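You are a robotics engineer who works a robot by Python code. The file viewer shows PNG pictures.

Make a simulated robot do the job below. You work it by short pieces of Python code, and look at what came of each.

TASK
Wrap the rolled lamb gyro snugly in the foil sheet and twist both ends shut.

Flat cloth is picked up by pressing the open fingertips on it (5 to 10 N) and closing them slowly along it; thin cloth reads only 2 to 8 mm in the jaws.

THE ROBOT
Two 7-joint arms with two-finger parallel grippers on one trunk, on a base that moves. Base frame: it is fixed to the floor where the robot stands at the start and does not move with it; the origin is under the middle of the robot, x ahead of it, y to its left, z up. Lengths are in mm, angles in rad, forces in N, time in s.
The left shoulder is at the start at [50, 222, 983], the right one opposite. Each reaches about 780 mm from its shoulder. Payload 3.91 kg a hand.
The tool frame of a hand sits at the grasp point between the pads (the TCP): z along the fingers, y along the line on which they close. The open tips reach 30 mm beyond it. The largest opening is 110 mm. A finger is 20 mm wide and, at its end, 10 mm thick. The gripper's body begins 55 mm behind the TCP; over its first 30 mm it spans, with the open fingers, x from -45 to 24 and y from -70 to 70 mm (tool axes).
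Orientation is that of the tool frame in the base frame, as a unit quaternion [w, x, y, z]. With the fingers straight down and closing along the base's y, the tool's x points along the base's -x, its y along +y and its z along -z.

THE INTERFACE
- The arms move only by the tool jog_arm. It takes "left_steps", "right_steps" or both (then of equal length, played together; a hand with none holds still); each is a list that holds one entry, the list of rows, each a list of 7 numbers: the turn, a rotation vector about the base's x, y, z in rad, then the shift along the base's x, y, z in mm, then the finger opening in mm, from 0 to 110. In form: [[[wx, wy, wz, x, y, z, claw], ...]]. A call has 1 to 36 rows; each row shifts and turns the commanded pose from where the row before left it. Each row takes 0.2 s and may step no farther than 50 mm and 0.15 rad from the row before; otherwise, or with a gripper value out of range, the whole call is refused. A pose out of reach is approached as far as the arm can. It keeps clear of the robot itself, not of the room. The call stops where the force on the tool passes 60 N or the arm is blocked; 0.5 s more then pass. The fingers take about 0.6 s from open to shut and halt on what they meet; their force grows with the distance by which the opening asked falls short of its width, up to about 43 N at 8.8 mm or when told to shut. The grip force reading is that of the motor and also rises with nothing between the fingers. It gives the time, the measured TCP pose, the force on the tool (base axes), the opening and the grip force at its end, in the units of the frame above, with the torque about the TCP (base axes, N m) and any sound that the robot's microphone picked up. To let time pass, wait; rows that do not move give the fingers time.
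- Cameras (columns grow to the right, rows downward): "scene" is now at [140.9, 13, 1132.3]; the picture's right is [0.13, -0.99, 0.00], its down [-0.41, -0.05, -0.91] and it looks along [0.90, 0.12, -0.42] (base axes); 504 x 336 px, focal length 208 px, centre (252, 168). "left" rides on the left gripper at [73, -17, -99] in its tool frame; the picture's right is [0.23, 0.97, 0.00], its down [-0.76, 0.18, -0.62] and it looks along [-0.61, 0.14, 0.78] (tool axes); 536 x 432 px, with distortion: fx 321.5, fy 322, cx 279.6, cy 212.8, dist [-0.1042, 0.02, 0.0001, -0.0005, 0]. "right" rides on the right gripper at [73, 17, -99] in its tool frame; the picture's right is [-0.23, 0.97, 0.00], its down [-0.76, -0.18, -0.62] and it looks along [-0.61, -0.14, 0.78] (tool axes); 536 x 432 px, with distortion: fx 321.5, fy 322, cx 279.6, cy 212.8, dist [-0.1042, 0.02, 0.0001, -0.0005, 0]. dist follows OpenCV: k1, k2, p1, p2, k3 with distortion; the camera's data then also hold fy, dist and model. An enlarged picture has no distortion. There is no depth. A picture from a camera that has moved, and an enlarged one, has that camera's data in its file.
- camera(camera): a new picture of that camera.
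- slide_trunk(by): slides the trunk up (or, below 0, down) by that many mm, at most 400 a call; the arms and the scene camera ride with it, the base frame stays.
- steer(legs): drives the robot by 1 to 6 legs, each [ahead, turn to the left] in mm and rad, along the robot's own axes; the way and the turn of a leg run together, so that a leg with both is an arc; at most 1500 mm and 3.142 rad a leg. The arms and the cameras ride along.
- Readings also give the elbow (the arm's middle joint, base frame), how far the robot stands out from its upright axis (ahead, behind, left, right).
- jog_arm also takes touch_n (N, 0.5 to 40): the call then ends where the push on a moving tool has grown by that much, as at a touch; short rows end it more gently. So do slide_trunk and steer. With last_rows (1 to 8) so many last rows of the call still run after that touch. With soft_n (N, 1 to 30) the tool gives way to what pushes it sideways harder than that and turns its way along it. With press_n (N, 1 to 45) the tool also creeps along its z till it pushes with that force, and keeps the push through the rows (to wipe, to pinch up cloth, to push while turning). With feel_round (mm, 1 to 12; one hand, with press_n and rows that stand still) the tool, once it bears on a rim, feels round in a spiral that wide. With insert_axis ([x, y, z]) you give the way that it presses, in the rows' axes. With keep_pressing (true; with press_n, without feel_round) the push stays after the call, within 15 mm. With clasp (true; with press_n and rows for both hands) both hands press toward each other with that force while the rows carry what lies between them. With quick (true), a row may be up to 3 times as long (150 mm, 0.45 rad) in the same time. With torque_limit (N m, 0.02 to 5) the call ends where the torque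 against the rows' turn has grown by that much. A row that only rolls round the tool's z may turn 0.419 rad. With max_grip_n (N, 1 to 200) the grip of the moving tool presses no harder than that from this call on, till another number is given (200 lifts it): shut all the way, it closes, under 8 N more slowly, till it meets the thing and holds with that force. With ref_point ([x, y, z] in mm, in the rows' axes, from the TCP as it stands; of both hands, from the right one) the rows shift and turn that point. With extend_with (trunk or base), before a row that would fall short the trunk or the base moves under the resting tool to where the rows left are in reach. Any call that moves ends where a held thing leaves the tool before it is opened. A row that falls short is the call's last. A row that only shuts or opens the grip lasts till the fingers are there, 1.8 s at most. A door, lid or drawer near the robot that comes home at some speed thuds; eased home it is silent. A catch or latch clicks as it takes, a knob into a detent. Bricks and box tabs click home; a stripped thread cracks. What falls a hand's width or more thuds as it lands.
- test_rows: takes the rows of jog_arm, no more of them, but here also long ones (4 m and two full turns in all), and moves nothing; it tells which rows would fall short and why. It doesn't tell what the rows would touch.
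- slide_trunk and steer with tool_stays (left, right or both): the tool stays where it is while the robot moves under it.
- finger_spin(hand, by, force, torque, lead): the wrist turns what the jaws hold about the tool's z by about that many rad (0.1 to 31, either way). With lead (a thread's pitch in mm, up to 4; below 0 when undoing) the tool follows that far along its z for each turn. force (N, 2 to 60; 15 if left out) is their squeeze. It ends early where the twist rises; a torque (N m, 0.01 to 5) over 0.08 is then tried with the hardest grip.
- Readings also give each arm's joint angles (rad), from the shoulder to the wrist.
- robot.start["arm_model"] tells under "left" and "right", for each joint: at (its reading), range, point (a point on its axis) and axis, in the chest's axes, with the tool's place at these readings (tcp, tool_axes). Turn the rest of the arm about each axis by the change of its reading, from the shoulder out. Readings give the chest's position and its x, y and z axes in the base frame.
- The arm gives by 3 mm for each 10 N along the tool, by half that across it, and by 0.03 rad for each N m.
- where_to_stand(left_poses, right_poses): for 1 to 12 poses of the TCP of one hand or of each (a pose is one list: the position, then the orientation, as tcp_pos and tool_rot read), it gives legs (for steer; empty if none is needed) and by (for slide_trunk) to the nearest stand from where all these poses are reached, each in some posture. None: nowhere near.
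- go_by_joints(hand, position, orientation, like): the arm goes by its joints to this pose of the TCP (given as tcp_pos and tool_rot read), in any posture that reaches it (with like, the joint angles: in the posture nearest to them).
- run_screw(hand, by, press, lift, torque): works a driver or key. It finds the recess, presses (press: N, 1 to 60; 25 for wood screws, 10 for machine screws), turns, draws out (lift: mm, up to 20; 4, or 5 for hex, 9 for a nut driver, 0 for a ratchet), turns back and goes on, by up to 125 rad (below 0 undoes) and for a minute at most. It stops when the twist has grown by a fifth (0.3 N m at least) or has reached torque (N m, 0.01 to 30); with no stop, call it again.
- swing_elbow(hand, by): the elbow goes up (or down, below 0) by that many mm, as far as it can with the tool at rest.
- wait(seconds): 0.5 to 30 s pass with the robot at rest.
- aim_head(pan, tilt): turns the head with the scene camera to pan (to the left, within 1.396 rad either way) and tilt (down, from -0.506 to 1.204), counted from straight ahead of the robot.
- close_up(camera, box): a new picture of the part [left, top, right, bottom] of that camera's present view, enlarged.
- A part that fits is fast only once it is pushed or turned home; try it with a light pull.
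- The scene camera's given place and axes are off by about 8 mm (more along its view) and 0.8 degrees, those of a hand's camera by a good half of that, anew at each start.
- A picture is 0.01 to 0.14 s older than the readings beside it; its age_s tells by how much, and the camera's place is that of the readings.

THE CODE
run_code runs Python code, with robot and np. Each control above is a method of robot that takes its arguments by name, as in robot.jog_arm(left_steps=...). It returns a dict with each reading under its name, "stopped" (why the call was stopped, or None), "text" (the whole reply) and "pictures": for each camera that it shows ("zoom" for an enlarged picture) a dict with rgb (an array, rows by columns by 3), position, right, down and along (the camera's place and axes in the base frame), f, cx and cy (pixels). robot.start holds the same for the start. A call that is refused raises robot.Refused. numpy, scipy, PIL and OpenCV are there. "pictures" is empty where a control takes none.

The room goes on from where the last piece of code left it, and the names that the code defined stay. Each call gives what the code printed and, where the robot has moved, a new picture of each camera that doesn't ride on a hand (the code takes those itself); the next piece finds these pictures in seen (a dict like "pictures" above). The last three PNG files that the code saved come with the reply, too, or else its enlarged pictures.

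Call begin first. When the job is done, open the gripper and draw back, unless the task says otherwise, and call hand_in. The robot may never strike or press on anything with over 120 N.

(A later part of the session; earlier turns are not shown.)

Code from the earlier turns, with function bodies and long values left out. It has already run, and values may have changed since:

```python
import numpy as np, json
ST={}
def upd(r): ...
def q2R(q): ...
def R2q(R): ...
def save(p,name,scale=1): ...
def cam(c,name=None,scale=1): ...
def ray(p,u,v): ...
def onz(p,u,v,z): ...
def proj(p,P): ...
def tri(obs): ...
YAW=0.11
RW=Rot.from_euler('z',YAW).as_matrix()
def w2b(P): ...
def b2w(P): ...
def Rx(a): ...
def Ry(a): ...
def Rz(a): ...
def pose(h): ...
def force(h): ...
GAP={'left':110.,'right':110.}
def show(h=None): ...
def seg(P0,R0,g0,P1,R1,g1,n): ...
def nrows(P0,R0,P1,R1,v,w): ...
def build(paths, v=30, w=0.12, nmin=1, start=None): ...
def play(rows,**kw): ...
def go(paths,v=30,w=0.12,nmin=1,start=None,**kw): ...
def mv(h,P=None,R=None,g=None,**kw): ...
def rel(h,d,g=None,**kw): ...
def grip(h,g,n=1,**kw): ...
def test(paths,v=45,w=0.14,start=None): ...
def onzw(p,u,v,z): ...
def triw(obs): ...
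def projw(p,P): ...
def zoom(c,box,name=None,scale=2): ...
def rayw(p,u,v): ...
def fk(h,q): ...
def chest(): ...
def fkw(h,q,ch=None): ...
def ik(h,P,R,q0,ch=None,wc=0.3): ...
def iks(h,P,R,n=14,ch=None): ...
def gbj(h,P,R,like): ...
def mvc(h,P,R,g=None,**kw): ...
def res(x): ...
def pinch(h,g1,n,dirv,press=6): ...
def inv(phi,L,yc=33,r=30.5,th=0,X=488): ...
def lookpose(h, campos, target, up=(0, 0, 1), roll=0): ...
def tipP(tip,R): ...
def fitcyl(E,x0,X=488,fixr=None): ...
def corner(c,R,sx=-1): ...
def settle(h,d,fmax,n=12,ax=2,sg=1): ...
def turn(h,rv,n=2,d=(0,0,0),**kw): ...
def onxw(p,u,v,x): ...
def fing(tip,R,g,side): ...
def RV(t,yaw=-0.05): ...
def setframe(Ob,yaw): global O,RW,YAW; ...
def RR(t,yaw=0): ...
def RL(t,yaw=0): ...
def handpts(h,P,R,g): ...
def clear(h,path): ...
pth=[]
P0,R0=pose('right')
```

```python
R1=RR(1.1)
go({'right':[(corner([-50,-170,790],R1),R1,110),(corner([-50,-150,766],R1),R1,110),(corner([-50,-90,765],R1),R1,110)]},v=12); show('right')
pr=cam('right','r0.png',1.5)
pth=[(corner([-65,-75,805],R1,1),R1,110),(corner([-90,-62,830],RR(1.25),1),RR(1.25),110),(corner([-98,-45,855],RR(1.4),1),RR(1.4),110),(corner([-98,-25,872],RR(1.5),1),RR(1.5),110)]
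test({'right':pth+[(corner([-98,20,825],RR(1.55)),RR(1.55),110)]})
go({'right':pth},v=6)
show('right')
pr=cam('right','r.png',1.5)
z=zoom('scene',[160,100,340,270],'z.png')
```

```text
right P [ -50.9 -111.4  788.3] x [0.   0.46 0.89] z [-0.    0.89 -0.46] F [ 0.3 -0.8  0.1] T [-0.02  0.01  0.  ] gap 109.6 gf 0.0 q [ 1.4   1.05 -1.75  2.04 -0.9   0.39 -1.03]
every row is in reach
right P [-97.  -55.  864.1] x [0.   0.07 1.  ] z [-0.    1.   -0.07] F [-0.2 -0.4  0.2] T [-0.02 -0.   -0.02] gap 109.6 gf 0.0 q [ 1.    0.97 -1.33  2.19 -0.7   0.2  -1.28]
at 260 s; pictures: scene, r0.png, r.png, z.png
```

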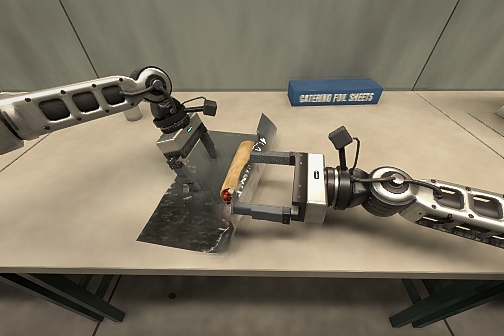

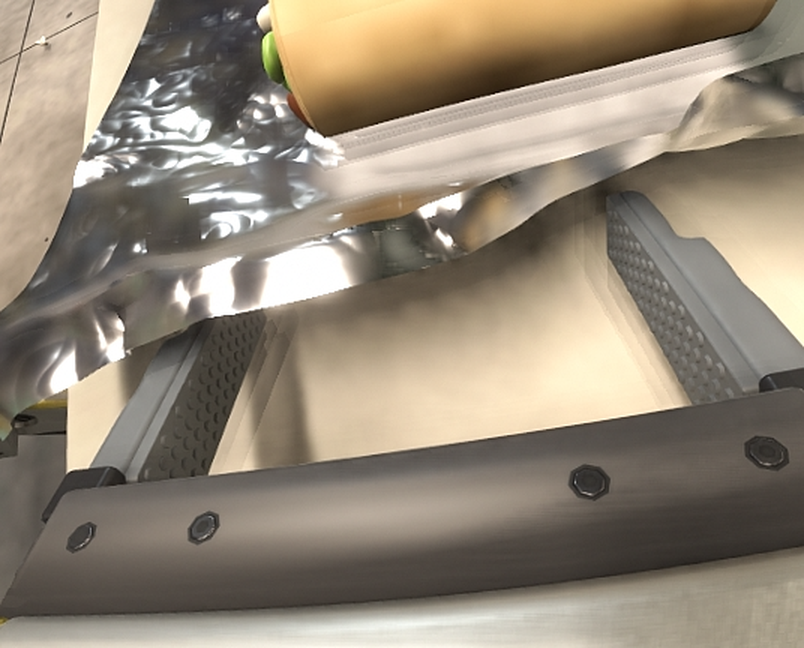

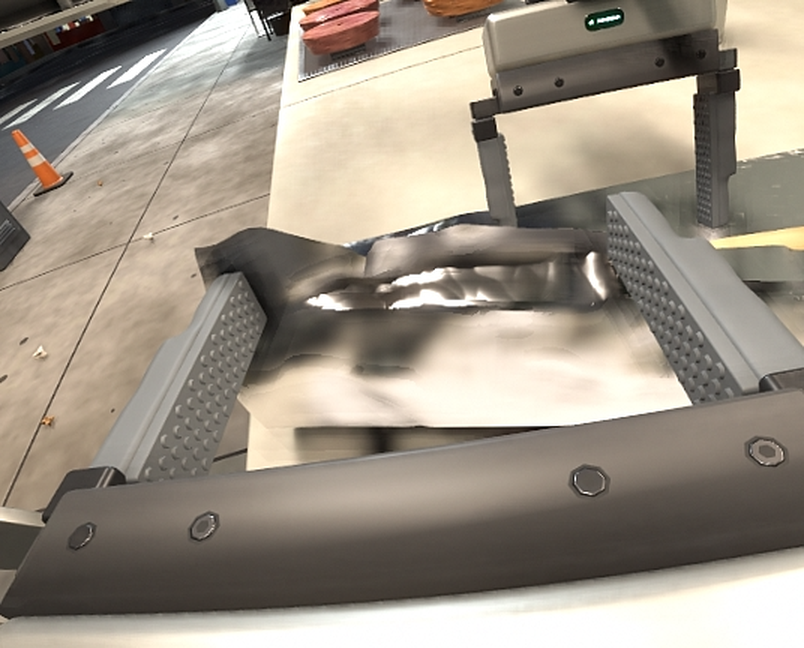

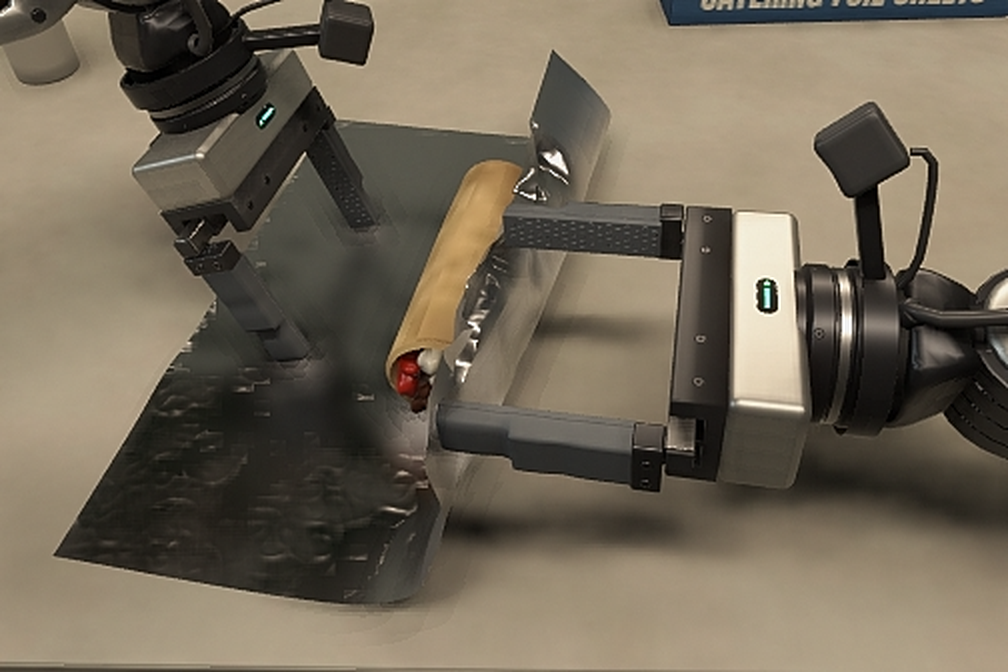

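```python
RH=RR(1.55)
go({'right':[(corner([-98,-8,843],RH),RH,110),(corner([-98,8,834],RH),RH,110),(corner([-98,16,827],RH),RH,110)]},v=4)
show('right')
z=zoom('scene',[160,100,340,270],'z0.png')
go({'right':[(corner([-40,16,827],RH),RH,110),(corner([0,16,826],RH),RH,110)]},v=6)
show('right')
pr=cam('right','r.png',1.5)
z=zoom('scene',[160,100,340,270],'z.png')
```

```text
right P [-98.4 -13.5 837.7] x [-0.    0.03  1.  ] z [ 0.    1.   -0.03] F [ 0.6  0.5 -0.2] T [ 0.03 -0.01  0.02] gap 109.6 gf 0.1 q [ 0.89  0.8  -1.32  2.09 -0.74  0.14 -1.36]
right P [ -1.4 -12.8 837.9] x [-0.    0.02  1.  ] z [-0.    1.   -0.02] F [ 0.2 -0.2  0.3] T [-0.03 -0.02 -0.01] gap 109.6 gf 0.0 q [ 0.88  0.67 -1.13  1.71 -0.63  0.46 -1.45]
at 268 s; pictures: scene, z0.png, r.png, z.png
```

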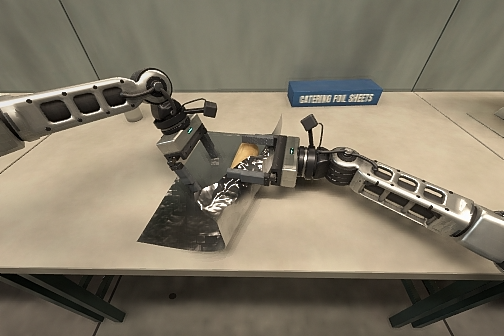

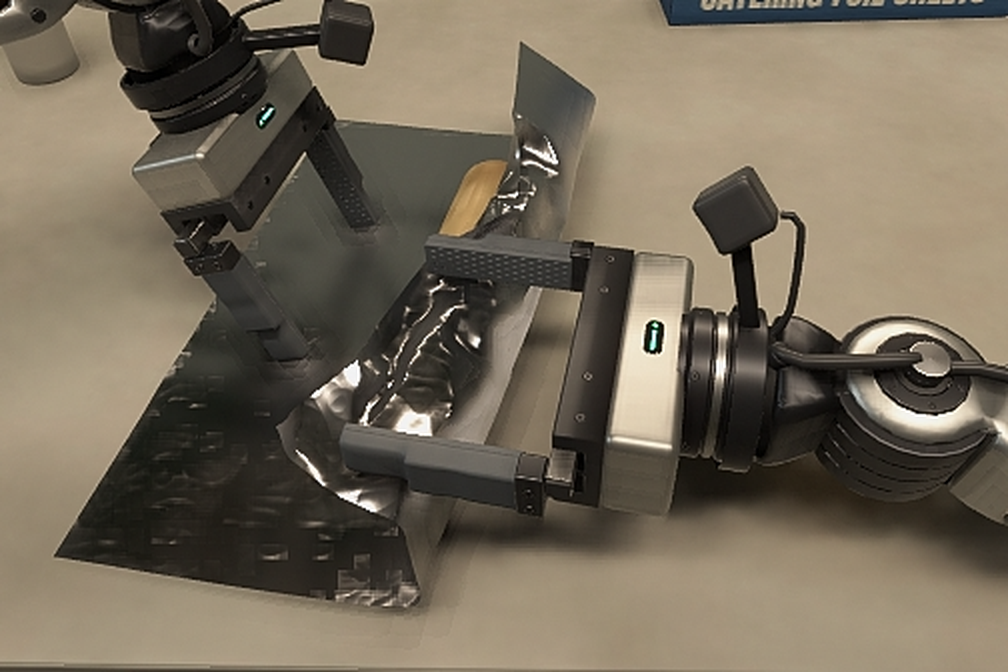

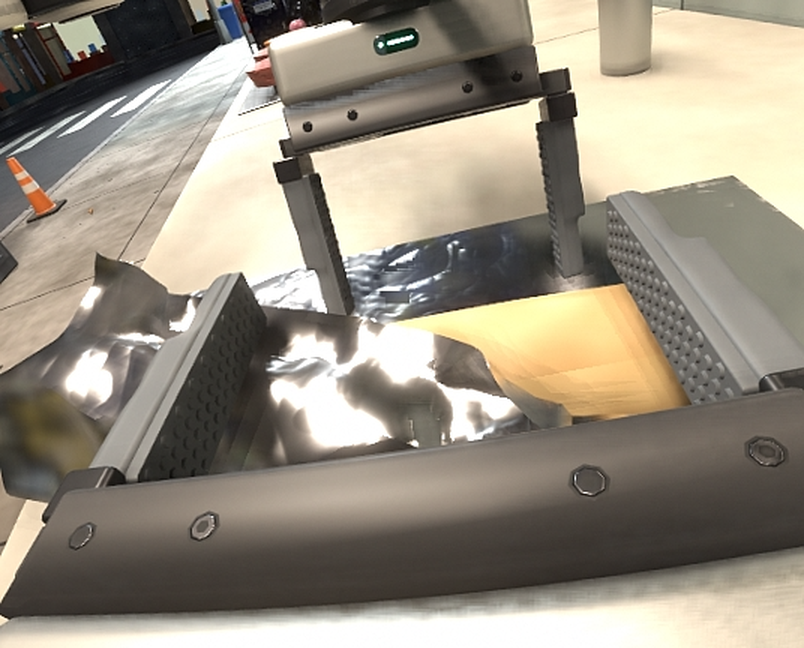

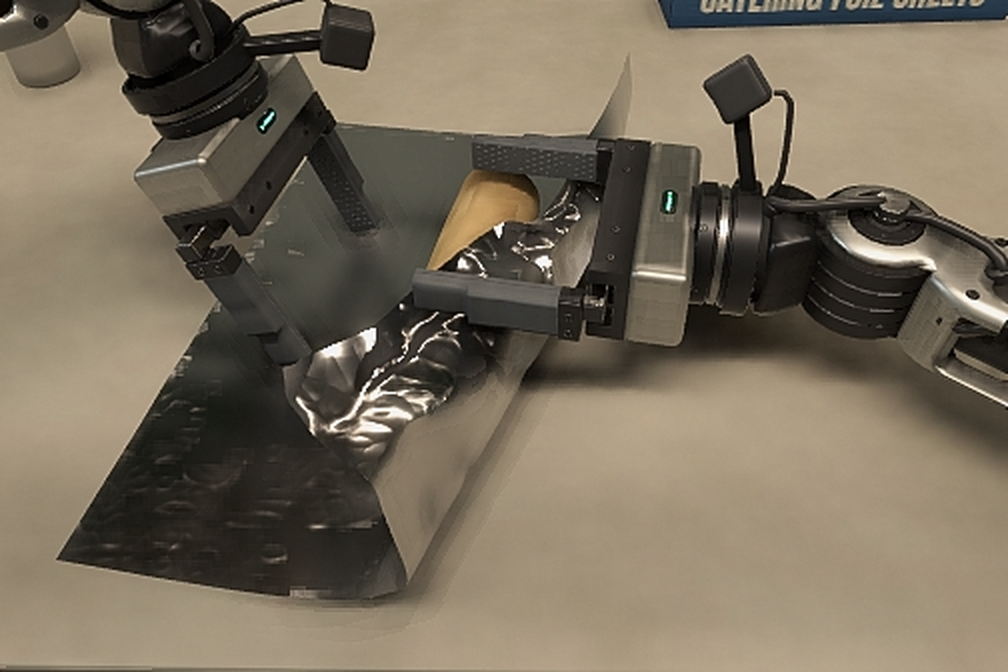

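```python
go({'right':[(corner([-15,12,834],RH),RH,110),(corner([-20,0,860],RH),RH,110),(corner([-20,-30,900],RH),RH,110),(corner([0,-130,900],RR(1.4)),RR(1.4),110),(corner([0,-140,830],RR(1.3)),RR(1.3),110)]},v=12)
show('right')
pr=cam('right','r.png',1.5)
z=zoom('scene',[160,100,340,270],'z.png')
```

```text
right P [   2.  -167.5  848.8] x [-0.    0.27  0.96] z [-0.    0.96 -0.27] F [-0.2  0.1  0.5] T [ 0.   -0.04 -0.01] gap 109.6 gf 0.0 q [ 0.96  1.14 -1.13  1.86 -0.63  0.73 -1.32]
at 273 s; pictures: scene, r.png, z.png
```

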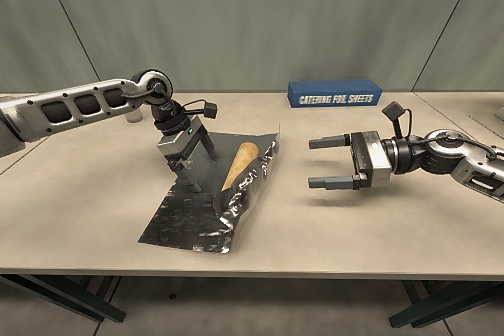

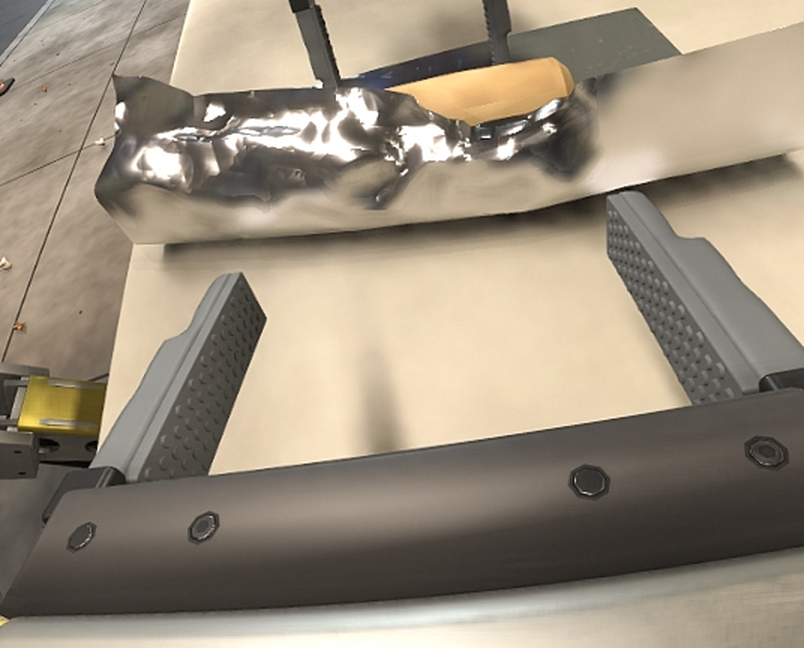

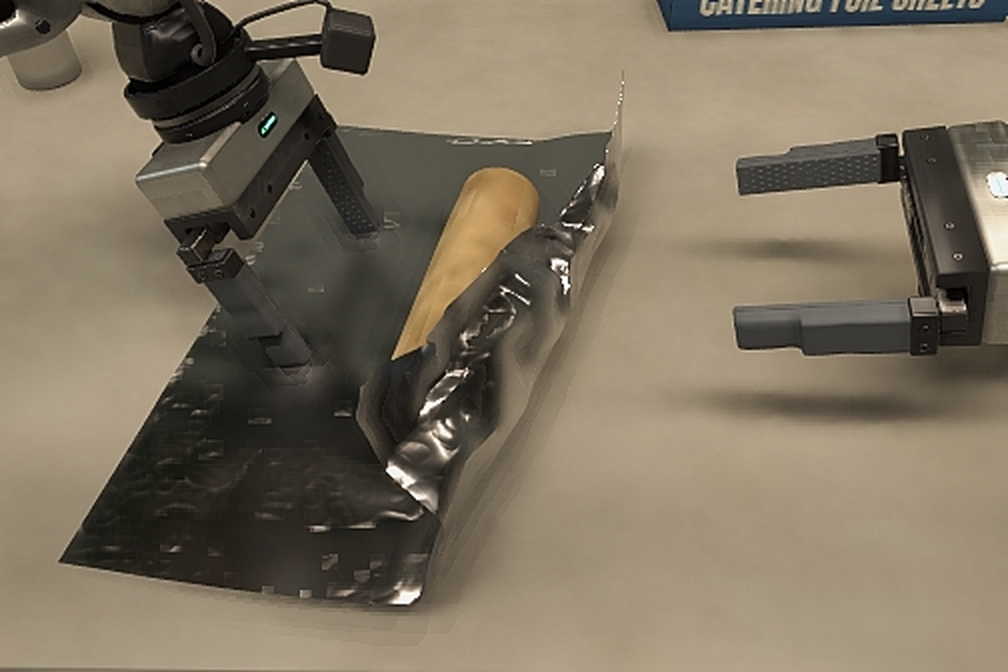

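```python
Rw=RR(1.25)
go({'right':[(corner([6,-90,785],Rw),Rw,110)]},v=15)
pth=[(corner([6,-40,785],Rw),Rw,110),(corner([6,-37,795],RR(1.35)),RR(1.35),110),(corner([6,-30,808],RR(1.45)),RR(1.45),110),(corner([6,-18,820],RH),RH,110),(corner([6,0,825],RH),RH,110),(corner([6,14,825],RH),RH,110)]
print(clear('right',pth))
go({'right':pth},v=4,w=0.04)
show('right')
pr=cam('right','r.png',1.5)
z=zoom('scene',[160,100,340,270],'z.png')
```

```text
[18.6, 19.5, 23.5, 23.1, 28.1, 28.1]
right P [  4.8 -16.5 834.5] x [0.   0.02 1.  ] z [ 0.    1.   -0.02] F [-0.2  0.4  0.5] T [-0.03  0.03  0.01] gap 109.6 gf 0.0 q [ 0.87  0.66 -1.11  1.68 -0.66  0.5  -1.43]
at 281 s; pictures: scene, r.png, z.png
```

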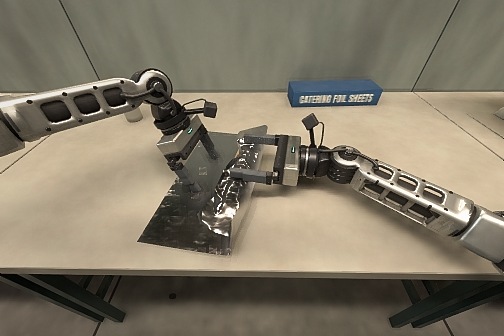

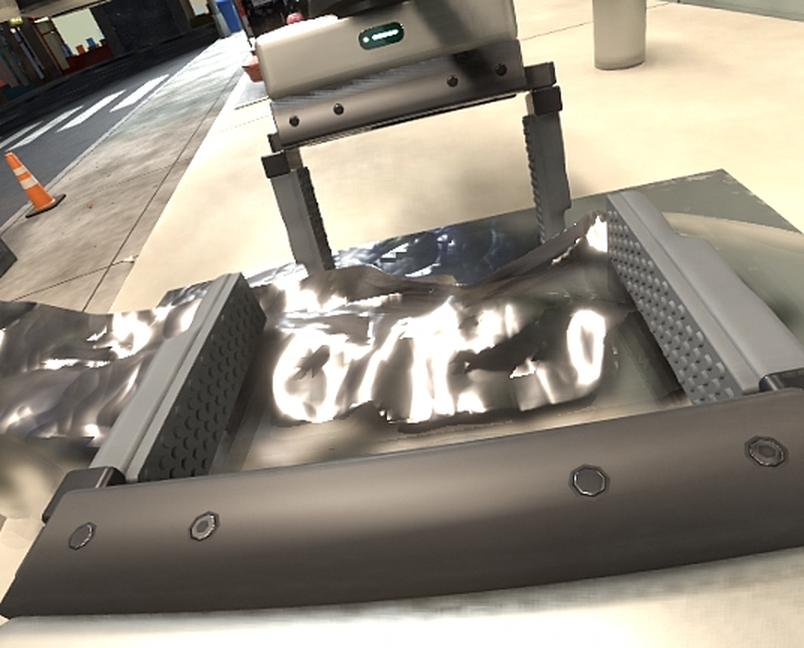

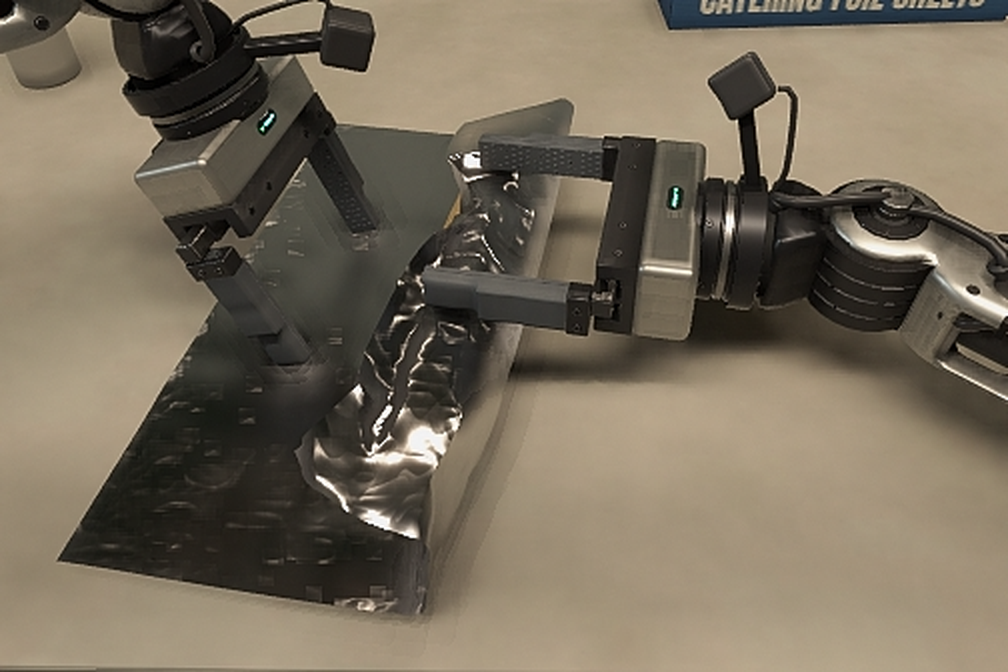

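```python
RH2=Ry(0.02)@RH
go({'right':[(corner([6,26,823],RH2),RH2,110)]},v=2,w=0.04)
settle('right',[0,0,-1.3],3.0)
rel('left',[0,10,30],v=10)
go({'left':[([0,170,850],RL(1.35),110)]},v=15)
show()
pl=cam('left','l.png',1.8)
z=zoom('scene',[160,100,340,270],'z.png')
```

```text
[  7.6  -4.5 833.2] [ 0.2 -0.1  0.8] [-0.01 -0.01 -0.02]
[  6.1  -3.5 833.3] [ 0.3 -0.1  0.4] [0.   0.   0.05]
[  6.8  -3.  831.4] [-0.3 -1.1  1.2] [0.03 0.08 0.02]
[  6.7  -3.2 831.1] [0.4 0.4 4.5] [-0.01  0.26 -0.02]
left P [  0.4 172.  850.4] x [-0.   -0.22  0.98] z [ 0.01 -0.98 -0.22] F [-0.5 -0.4  0.2] T [0.01 0.01 0.01] gap 110.0 gf 0.0 q [ 1.17  0.77 -1.16  1.05 -0.52  1.53 -1.61]
right P [  6.8  -3.2 831. ] x [0.02 0.02 1.  ] z [-0.01  1.   -0.02] F [0.  0.  4.7] T [0.01 0.26 0.01] gap 109.6 gf 0.1 q [ 0.88  0.62 -1.12  1.65 -0.67  0.49 -1.42]
at 290 s; pictures: scene, l.png, z.png
```

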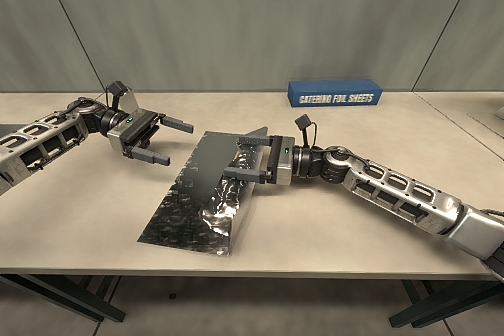

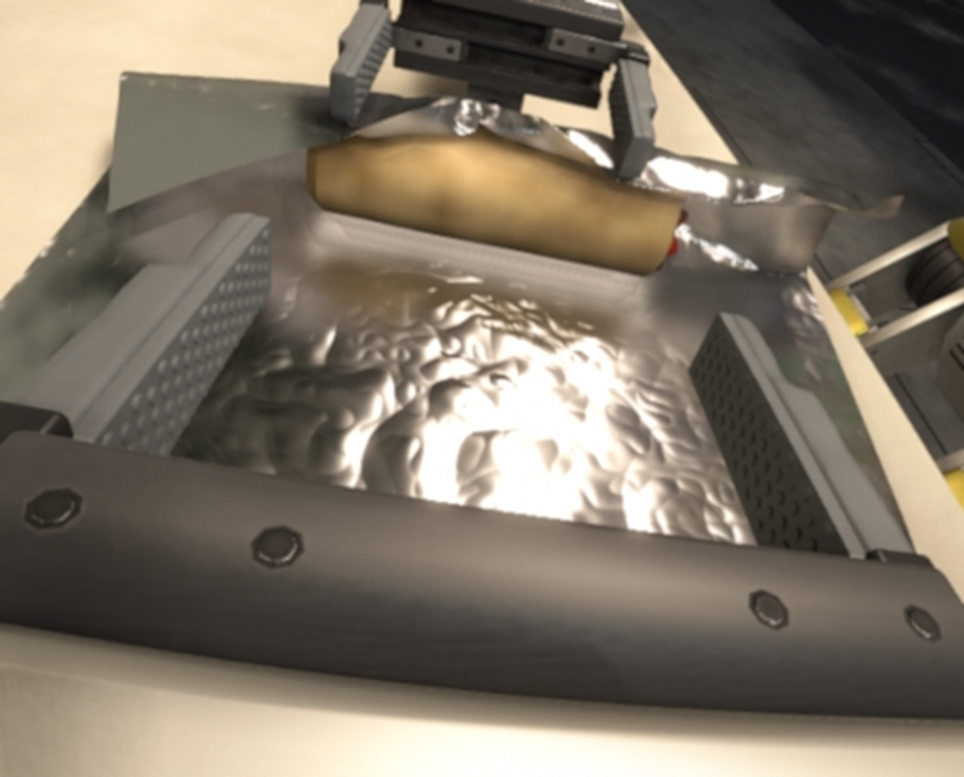

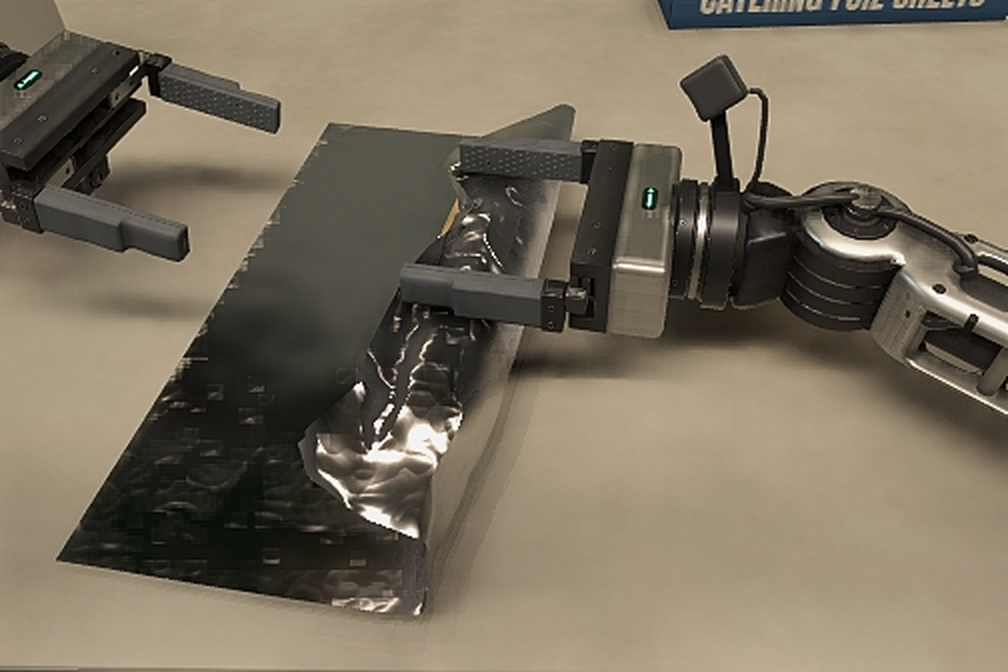

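```python
def tq(h): return RW.T@np.array(ST[h+'_torque'])
def plank(h,dy,n,F=4.5,yawrate=0.0,bal=True,verbose=True):
    for i in range(n):
        f=force(h)[2]; t=tq(h)[1]
        dz=float(np.clip((f-F)*0.25,-1.2,2.0)); ry=float(np.clip(t*0.035,-0.01,0.01)) if bal else 0
        row=[*(RW@np.array([0,ry,yawrate])),*(RW@np.array([0,dy,dz])),GAP[h]]
        r=play({h:[row]+[[0,0,0,0,0,0,GAP[h]]]*3})
        if verbose: print(pose(h)[0].round(1),force(h).round(1),tq(h).round(2))
        if r['stopped']: break
plank('right',0,2)
plank('right',5,5)
pl=cam('left','l.png',1.8)
z=zoom('scene',[160,100,340,270],'z.png')
```

```text
[  6.3  -4.2 831.1] [-0.6  0.4  3.2] [0.05 0.09 0.  ]
[  6.3  -4.2 831.1] [ 0.2 -0.4  5. ] [0.03 0.1  0.01]
[  7.8   1.9 831.1] [-0.1  0.3  2.4] [ 0.03 -0.14 -0.01]
[  6.3   5.8 831.9] [ 0.  -1.2  5.1] [ 0.01 -0.01  0.01]
[  6.5  11.3 833. ] [-0.1 -1.2  6.7] [-0.03  0.02 -0.01]
[  5.6  17.  833. ] [-1.   0.   8.3] [-0.03  0.02 -0.01]
[  5.7  20.6 832.2] [-1.7 -1.1  5.3] [-0.03  0.02 -0.02]
at 297 s; pictures: scene, l.png, z.png
```

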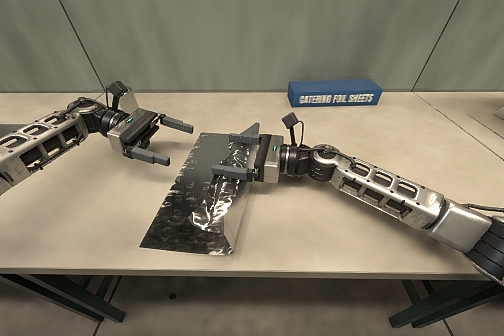

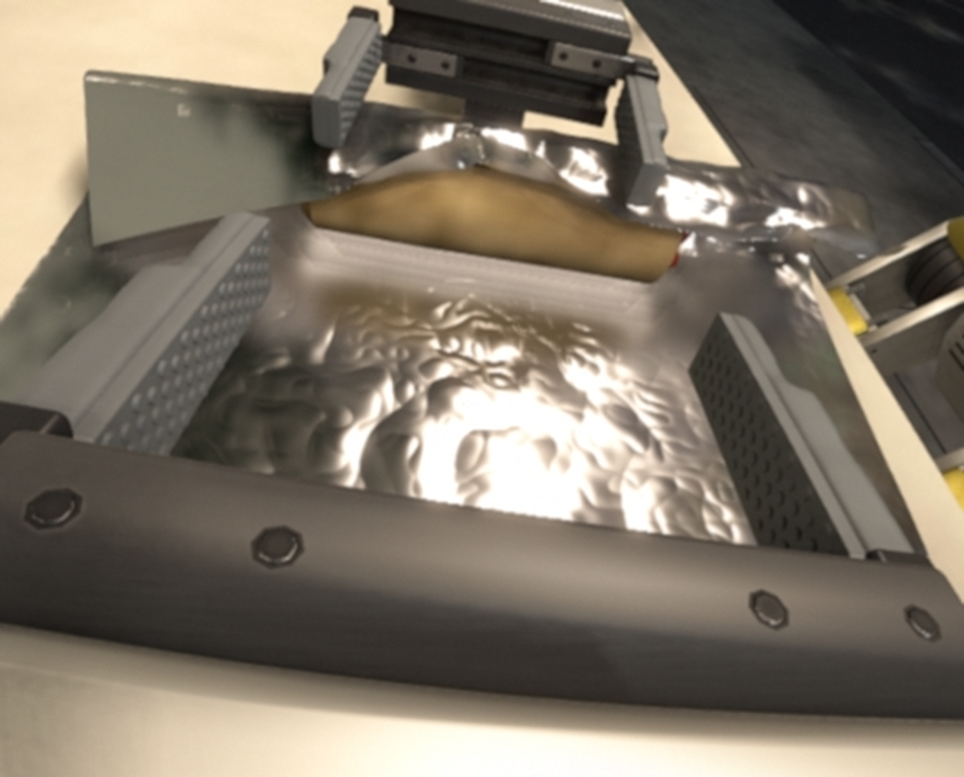

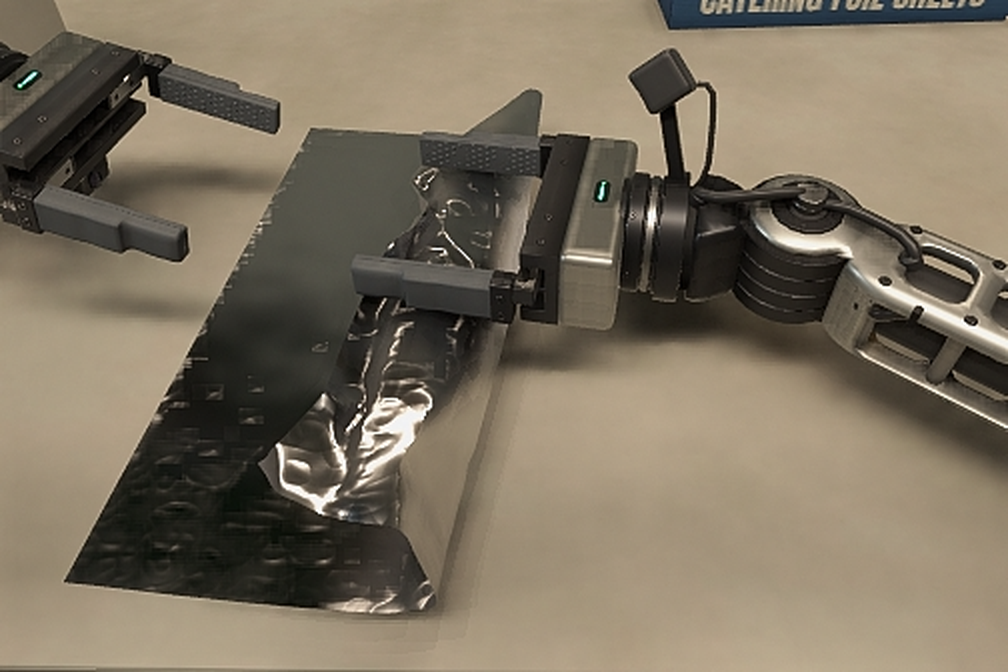

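```python
plA=pl; zA=z
prA=cam('right','r.png',1.8)
go({'left':[([0,150,835],RL(1.5),110)]},v=15); show('left')
plB=cam('left','l.png',1.8)
print('scene corners',onzw(zA,65/2,582/2,761),onzw(zA,310/2,128/2,761))
print('gyro bottom silhouette')
E=[(plA,u/1.8,v/1.8) for u,v in [(330,228),(490,256),(645,281)]]
for p,u,v in E:
    o,d=rayw(p,u,v)
    # centre y for radius 28 tangent from below
    n=np.array([0,d[2],-d[1]]); n/=np.linalg.norm(n); n*=np.sign(n[2])
    for r in (26,29):
        yc=o[1]+(r-(761+r-o[2])*n[2])/n[1]; print(r,round(yc,1),'X',round((o+d*(yc+20-o[1])/d[1])[0]),end='; ')
    print()
```

```text
left P [  0.5 149.3 834.3] x [-0.   -0.07  1.  ] z [-0.   -1.   -0.07] F [-0.3 -0.   0.1] T [ 0.03 -0.01 -0.01] gap 110.0 gf 0.0 q [ 1.08  0.71 -1.12  1.01 -0.43  1.53 -1.67]
scene corners [-206.59  134.91  761.  ] [152.89 163.35 761.  ]
gyro bottom silhouette
26 15.5 X 72; 29 14.4 X 72; 
26 12.2 X -4; 29 11.1 X -4; 
26 5.4 X -84; 29 4.4 X -85;
at 297 s; pictures: scene, r.png, l.png
```

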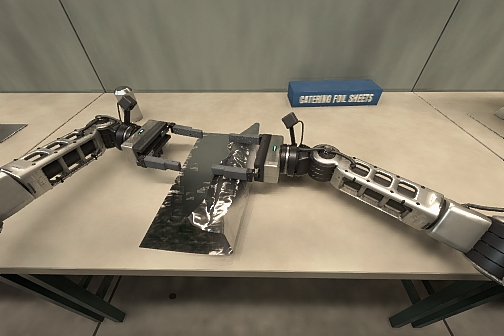

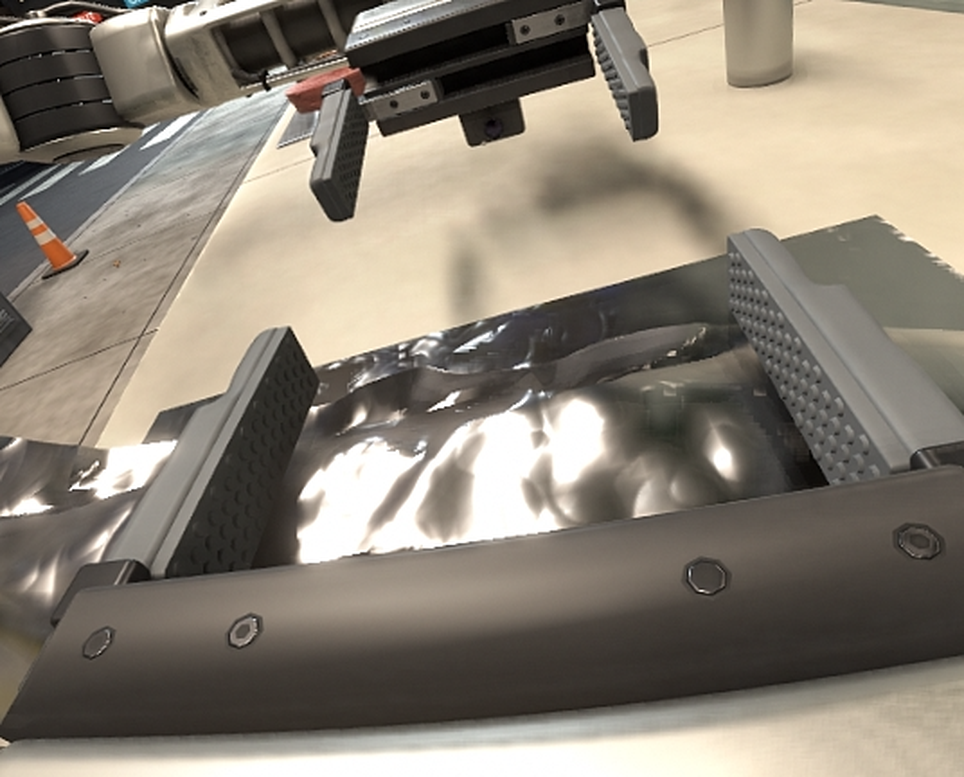

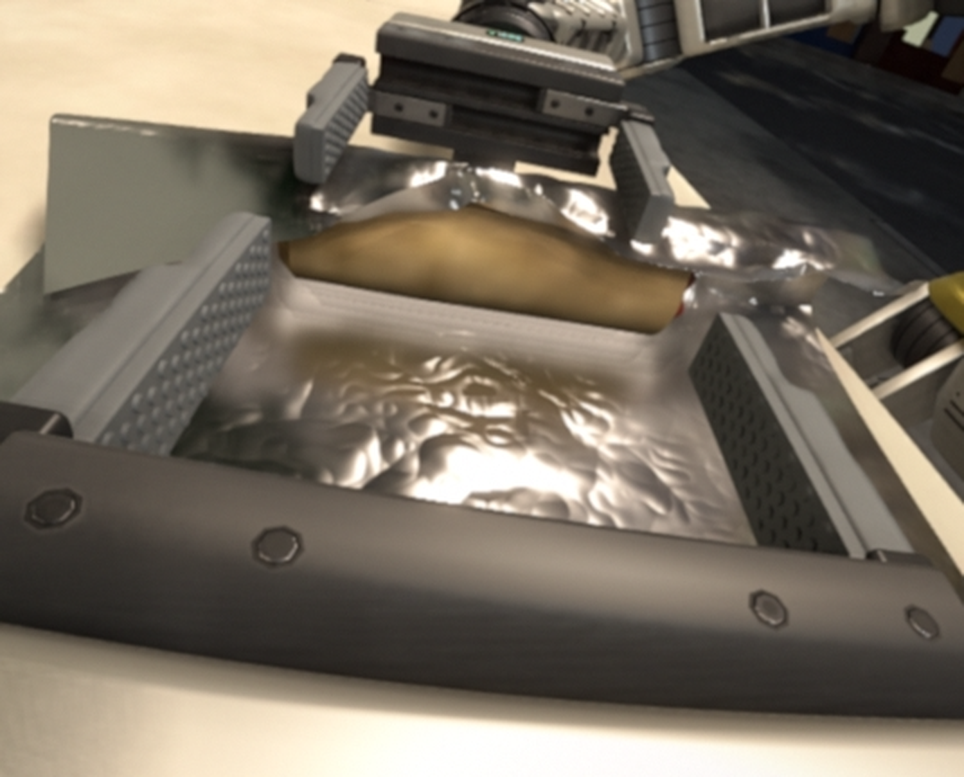

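```python
print(triw([(plA,480/1.8,167/1.8),(plB,470/1.8,205/1.8)]))
print(triw([(plA,470/1.8,130/1.8),(plB,461/1.8,180/1.8)]))
print(triw([(plA,95/1.8,246/1.8),(plB,47/1.8,292/1.8)]))
print(triw([(plA,86/1.8,72/1.8),(plB,52/1.8,116/1.8)]))
print(triw([(plB,461/1.8,180/1.8),(prA,555/1.8,362/1.8)]))
print(onzw(prA,876/1.8,215/1.8,761),onzw(prA,330/1.8,364/1.8,761),onzw(prA,160/1.8,413/1.8,761))
zl=zoom('left',[160,60,400,200],'l.png',1.8)
zr=zoom('right',[160,150,440,320],'r.png',1.8)
```

```text
(array([ 10.56,  33.34, 815.85]), array([0.9, 0.9]))
(array([ 16.53, -27.33, 799.12]), array([0.2, 0.2]))
(array([164.75,  71.69, 765.93]), array([0.4, 0.4]))
(array([196.95,  -1.56, 803.05]), array([0.8, 0.8]))
(array([ 16.09,  30.6 , 824.07]), array([0.7, 0.7]))
[167.71 171.89 761.  ] [-101.67  147.72  761.  ] [-198.97  139.12  761.  ]
at 297 s; pictures: l.png, r.png
```

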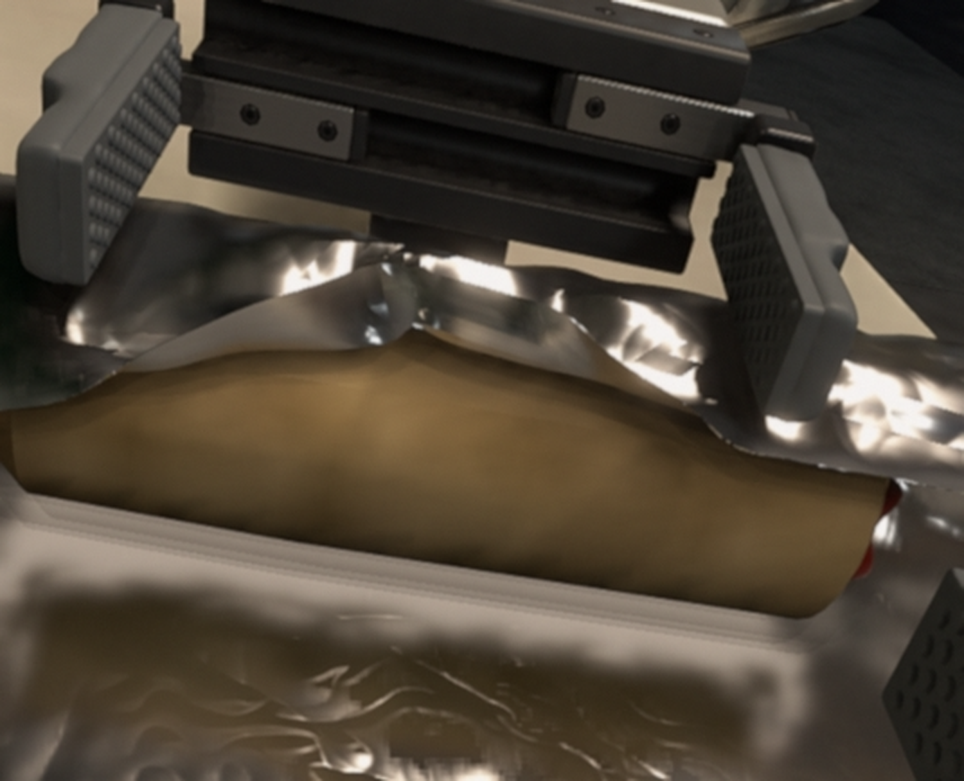

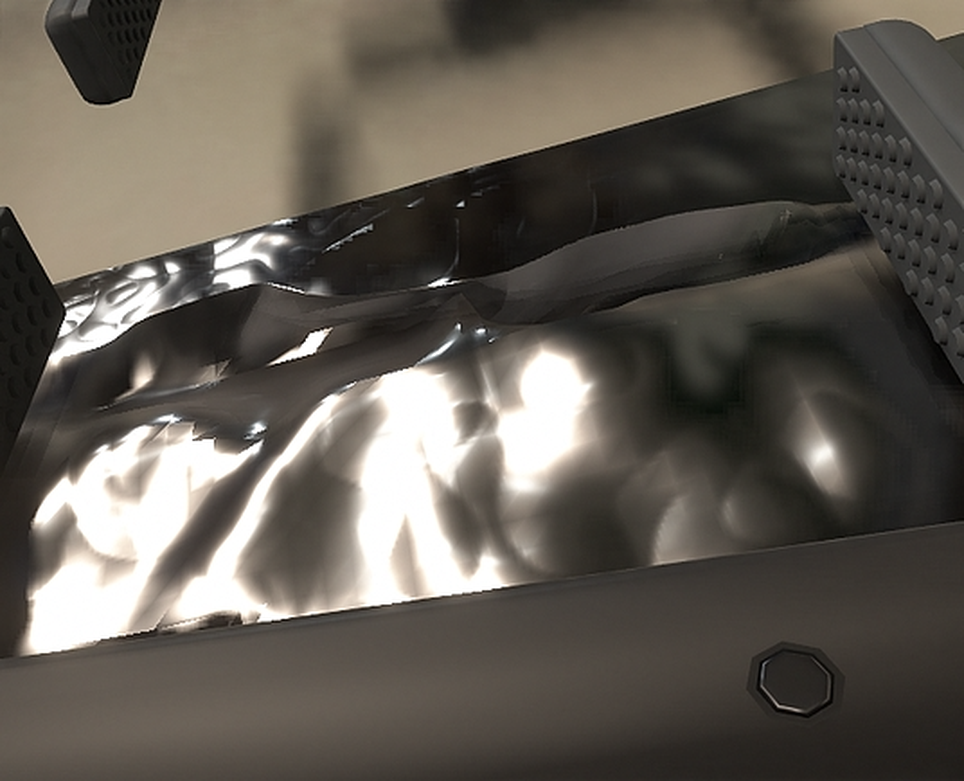

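```python
setframe(w2b([0,11,0]),YAW+0.078)
RH=RR(1.55); RH2=Ry(0.03)@RH
Rt=RL(0.85)
go({'left':[(corner([8,110,800],Rt),Rt,40),(corner([8,70,766],Rt),Rt,40)]},v=12)
mvc('left',corner([8,50,765],Rt),Rt,40,v=4)
show()
pl=cam('left','l.png',1.5)
settle('left',[0,-2,0],1.8,n=7,ax=1)
```

```text
left P [  7.7  65.4 792.4] x [-0.   -0.66  0.75] z [ 0.   -0.75 -0.66] F [-0.4 -0.9  0.2] T [ 0.01 -0.01 -0.02] gap 39.8 gf 0.0 q [ 1.31  0.74 -1.4   1.44 -0.99  1.13 -1.2 ]
right P [  6.5   9.1 832.2] x [0.03 0.02 1.  ] z [ 0.08  1.   -0.02] F [-1.   0.2  5.5] T [-0.03  0.01 -0.02] gap 109.6 gf 0.6 q [ 0.91  0.56 -1.15  1.61 -0.69  0.45 -1.39]
[  6.6  64.3 792.9] [ 0.  -0.4 -0.7] [ 0.04 -0.01 -0.02]
[  8.9  61.6 792. ] [-0.3  0.5  0.4] [0.02 0.01 0.  ]
[  7.   61.2 792. ] [ 0.3  1.4 -0.2] [0.03 0.04 0.  ]
[  7.2  58.2 792.9] [ 0.5  1.6 -0.1] [ 0.01 -0.01 -0.05]
[  8.   56.2 792.8] [-0.5 -0.4 -0.1] [ 0.02  0.   -0.01]
[  8.3  54.8 792.6] [ 0.4  0.4 -0.3] [ 0.07 -0.01 -0.02]
[  7.4  52.3 792.3] [ 0.2  0.4 -0.8] [0.02 0.01 0.01]
at 309 s; pictures: scene, l.png
```

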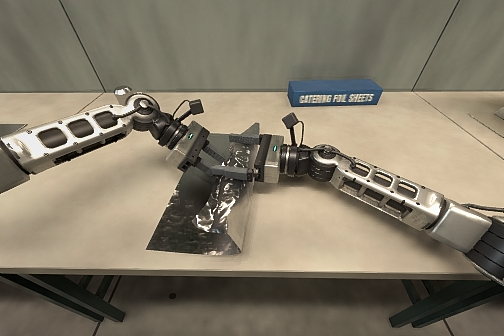

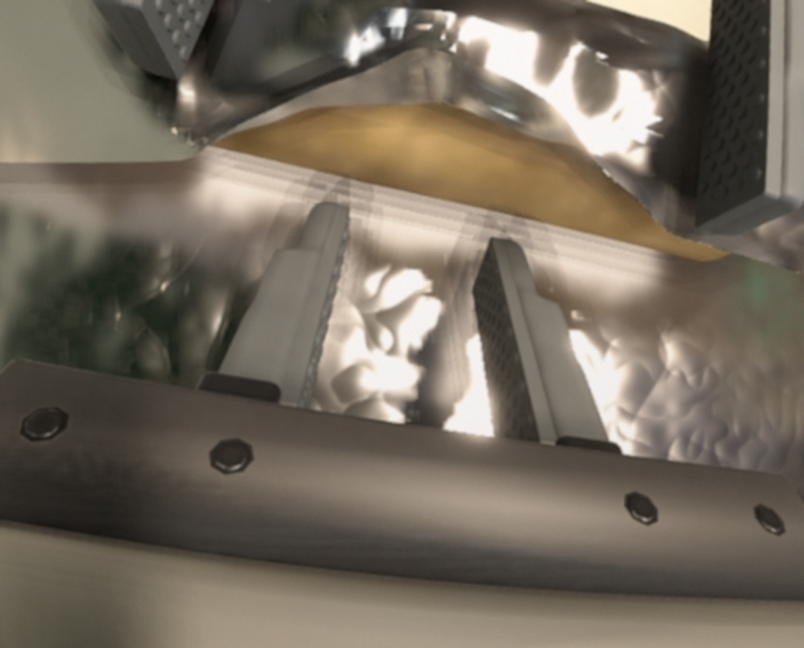

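```python
show()
pl=cam('left','l.png',1.5)
z=zoom('scene',[130,100,340,270],'z.png')
```

```text
left P [  7.4  52.3 792.3] x [ 0.   -0.66  0.75] z [ 0.   -0.75 -0.66] F [ 0.2  0.4 -0.8] T [0.02 0.01 0.01] gap 39.8 gf 0.1 q [ 1.31  0.71 -1.4   1.45 -1.    1.11 -1.17]
right P [  7.4   9.9 831.6] x [0.03 0.02 1.  ] z [ 0.08  1.   -0.02] F [ 0.2 -1.7  0.7] T [ 0.01 -0.06 -0.02] gap 109.6 gf 0.0 q [ 0.91  0.56 -1.15  1.61 -0.69  0.45 -1.4 ]
at 310 s; pictures: l.png, z.png
```

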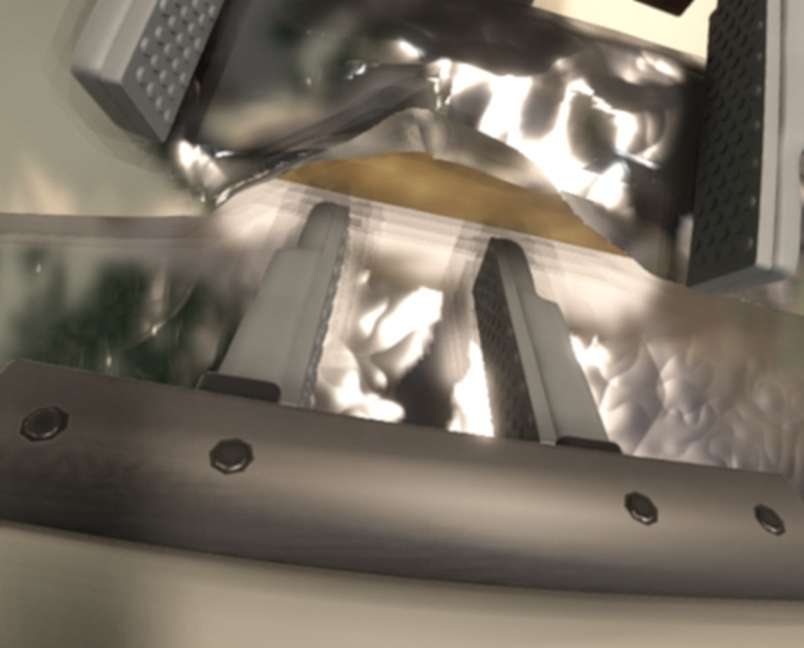

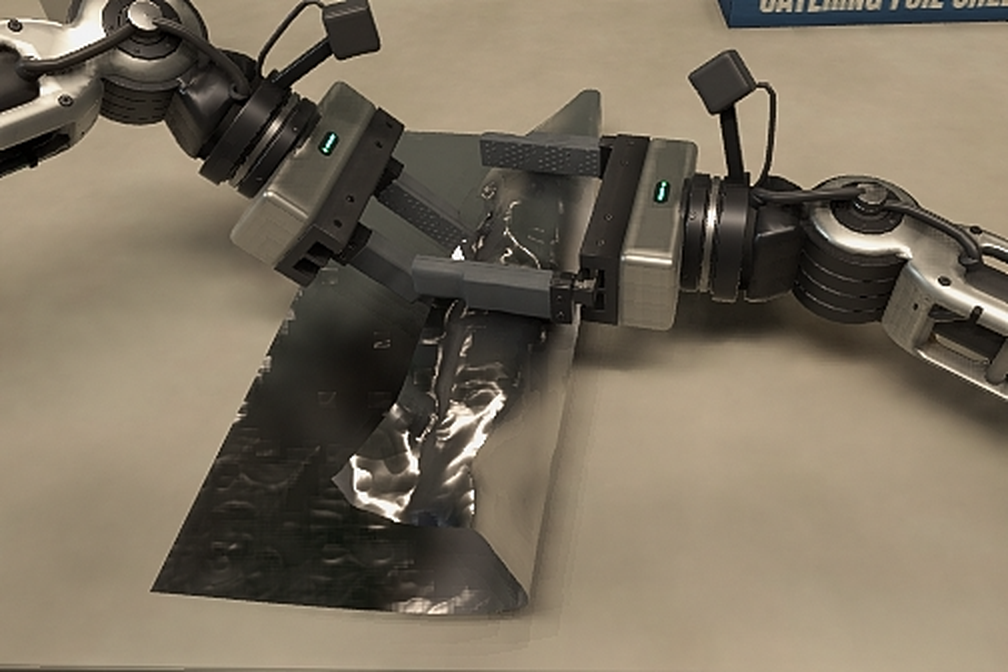

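```python
rel('left',[0,1.5,0])
settle('left',[0,0,-1.5],5,n=8)
P,R=pose('left'); YC=(P+30*R[:,2]+10*R[:,0])[1]-26.5; print('gyro y about',YC)
rel('right',[0,0,8],v=3)
go({'right':[(corner([4,YC+10,831],RH2),RH2,110)]},v=6,w=0.03)
z=zoom('scene',[130,100,340,270],'z0.png')
mvc('right',corner([4,YC+10,825],RH2),RH2,110,v=3)
settle('right',[0,0,-1.3],2.5)
pl=cam('left','l.png',1.5)
```

```text
[  7.7  53.8 790.3] [ 0.1  1.  -0.2] [ 0.02  0.   -0.02]
[  7.5  54.3 789.7] [-0.6  0.7 -0.1] [0.   0.   0.03]
[  8.4  54.1 788.8] [ 0.3 -0.7  1.4] [ 0.02  0.01 -0.01]
[  8.4  54.1 788.7] [-0.3  0.8  3.8] [-0.04 -0.03  0.  ]
[  8.4  54.2 788.5] [0.1 0.7 7. ] [-0.1   0.07  0.01]
gyro y about -1.4712058054064059
[  4.7 -20.6 834.3] [ 0.3 -0.4  1. ] [-0.02  0.01 -0.02]
[  3.5 -19.4 833.2] [ 1.2 -0.7 -0.2] [0.02 0.   0.04]
[  4.  -18.7 832.5] [-0.7 -0.  -0.1] [ 0.03  0.03 -0.01]
[  4.4 -20.4 831. ] [-0.7  0.2  3.2] [ 0.02 -0.11  0.04]
at 322 s; pictures: scene, z0.png, l.png
```

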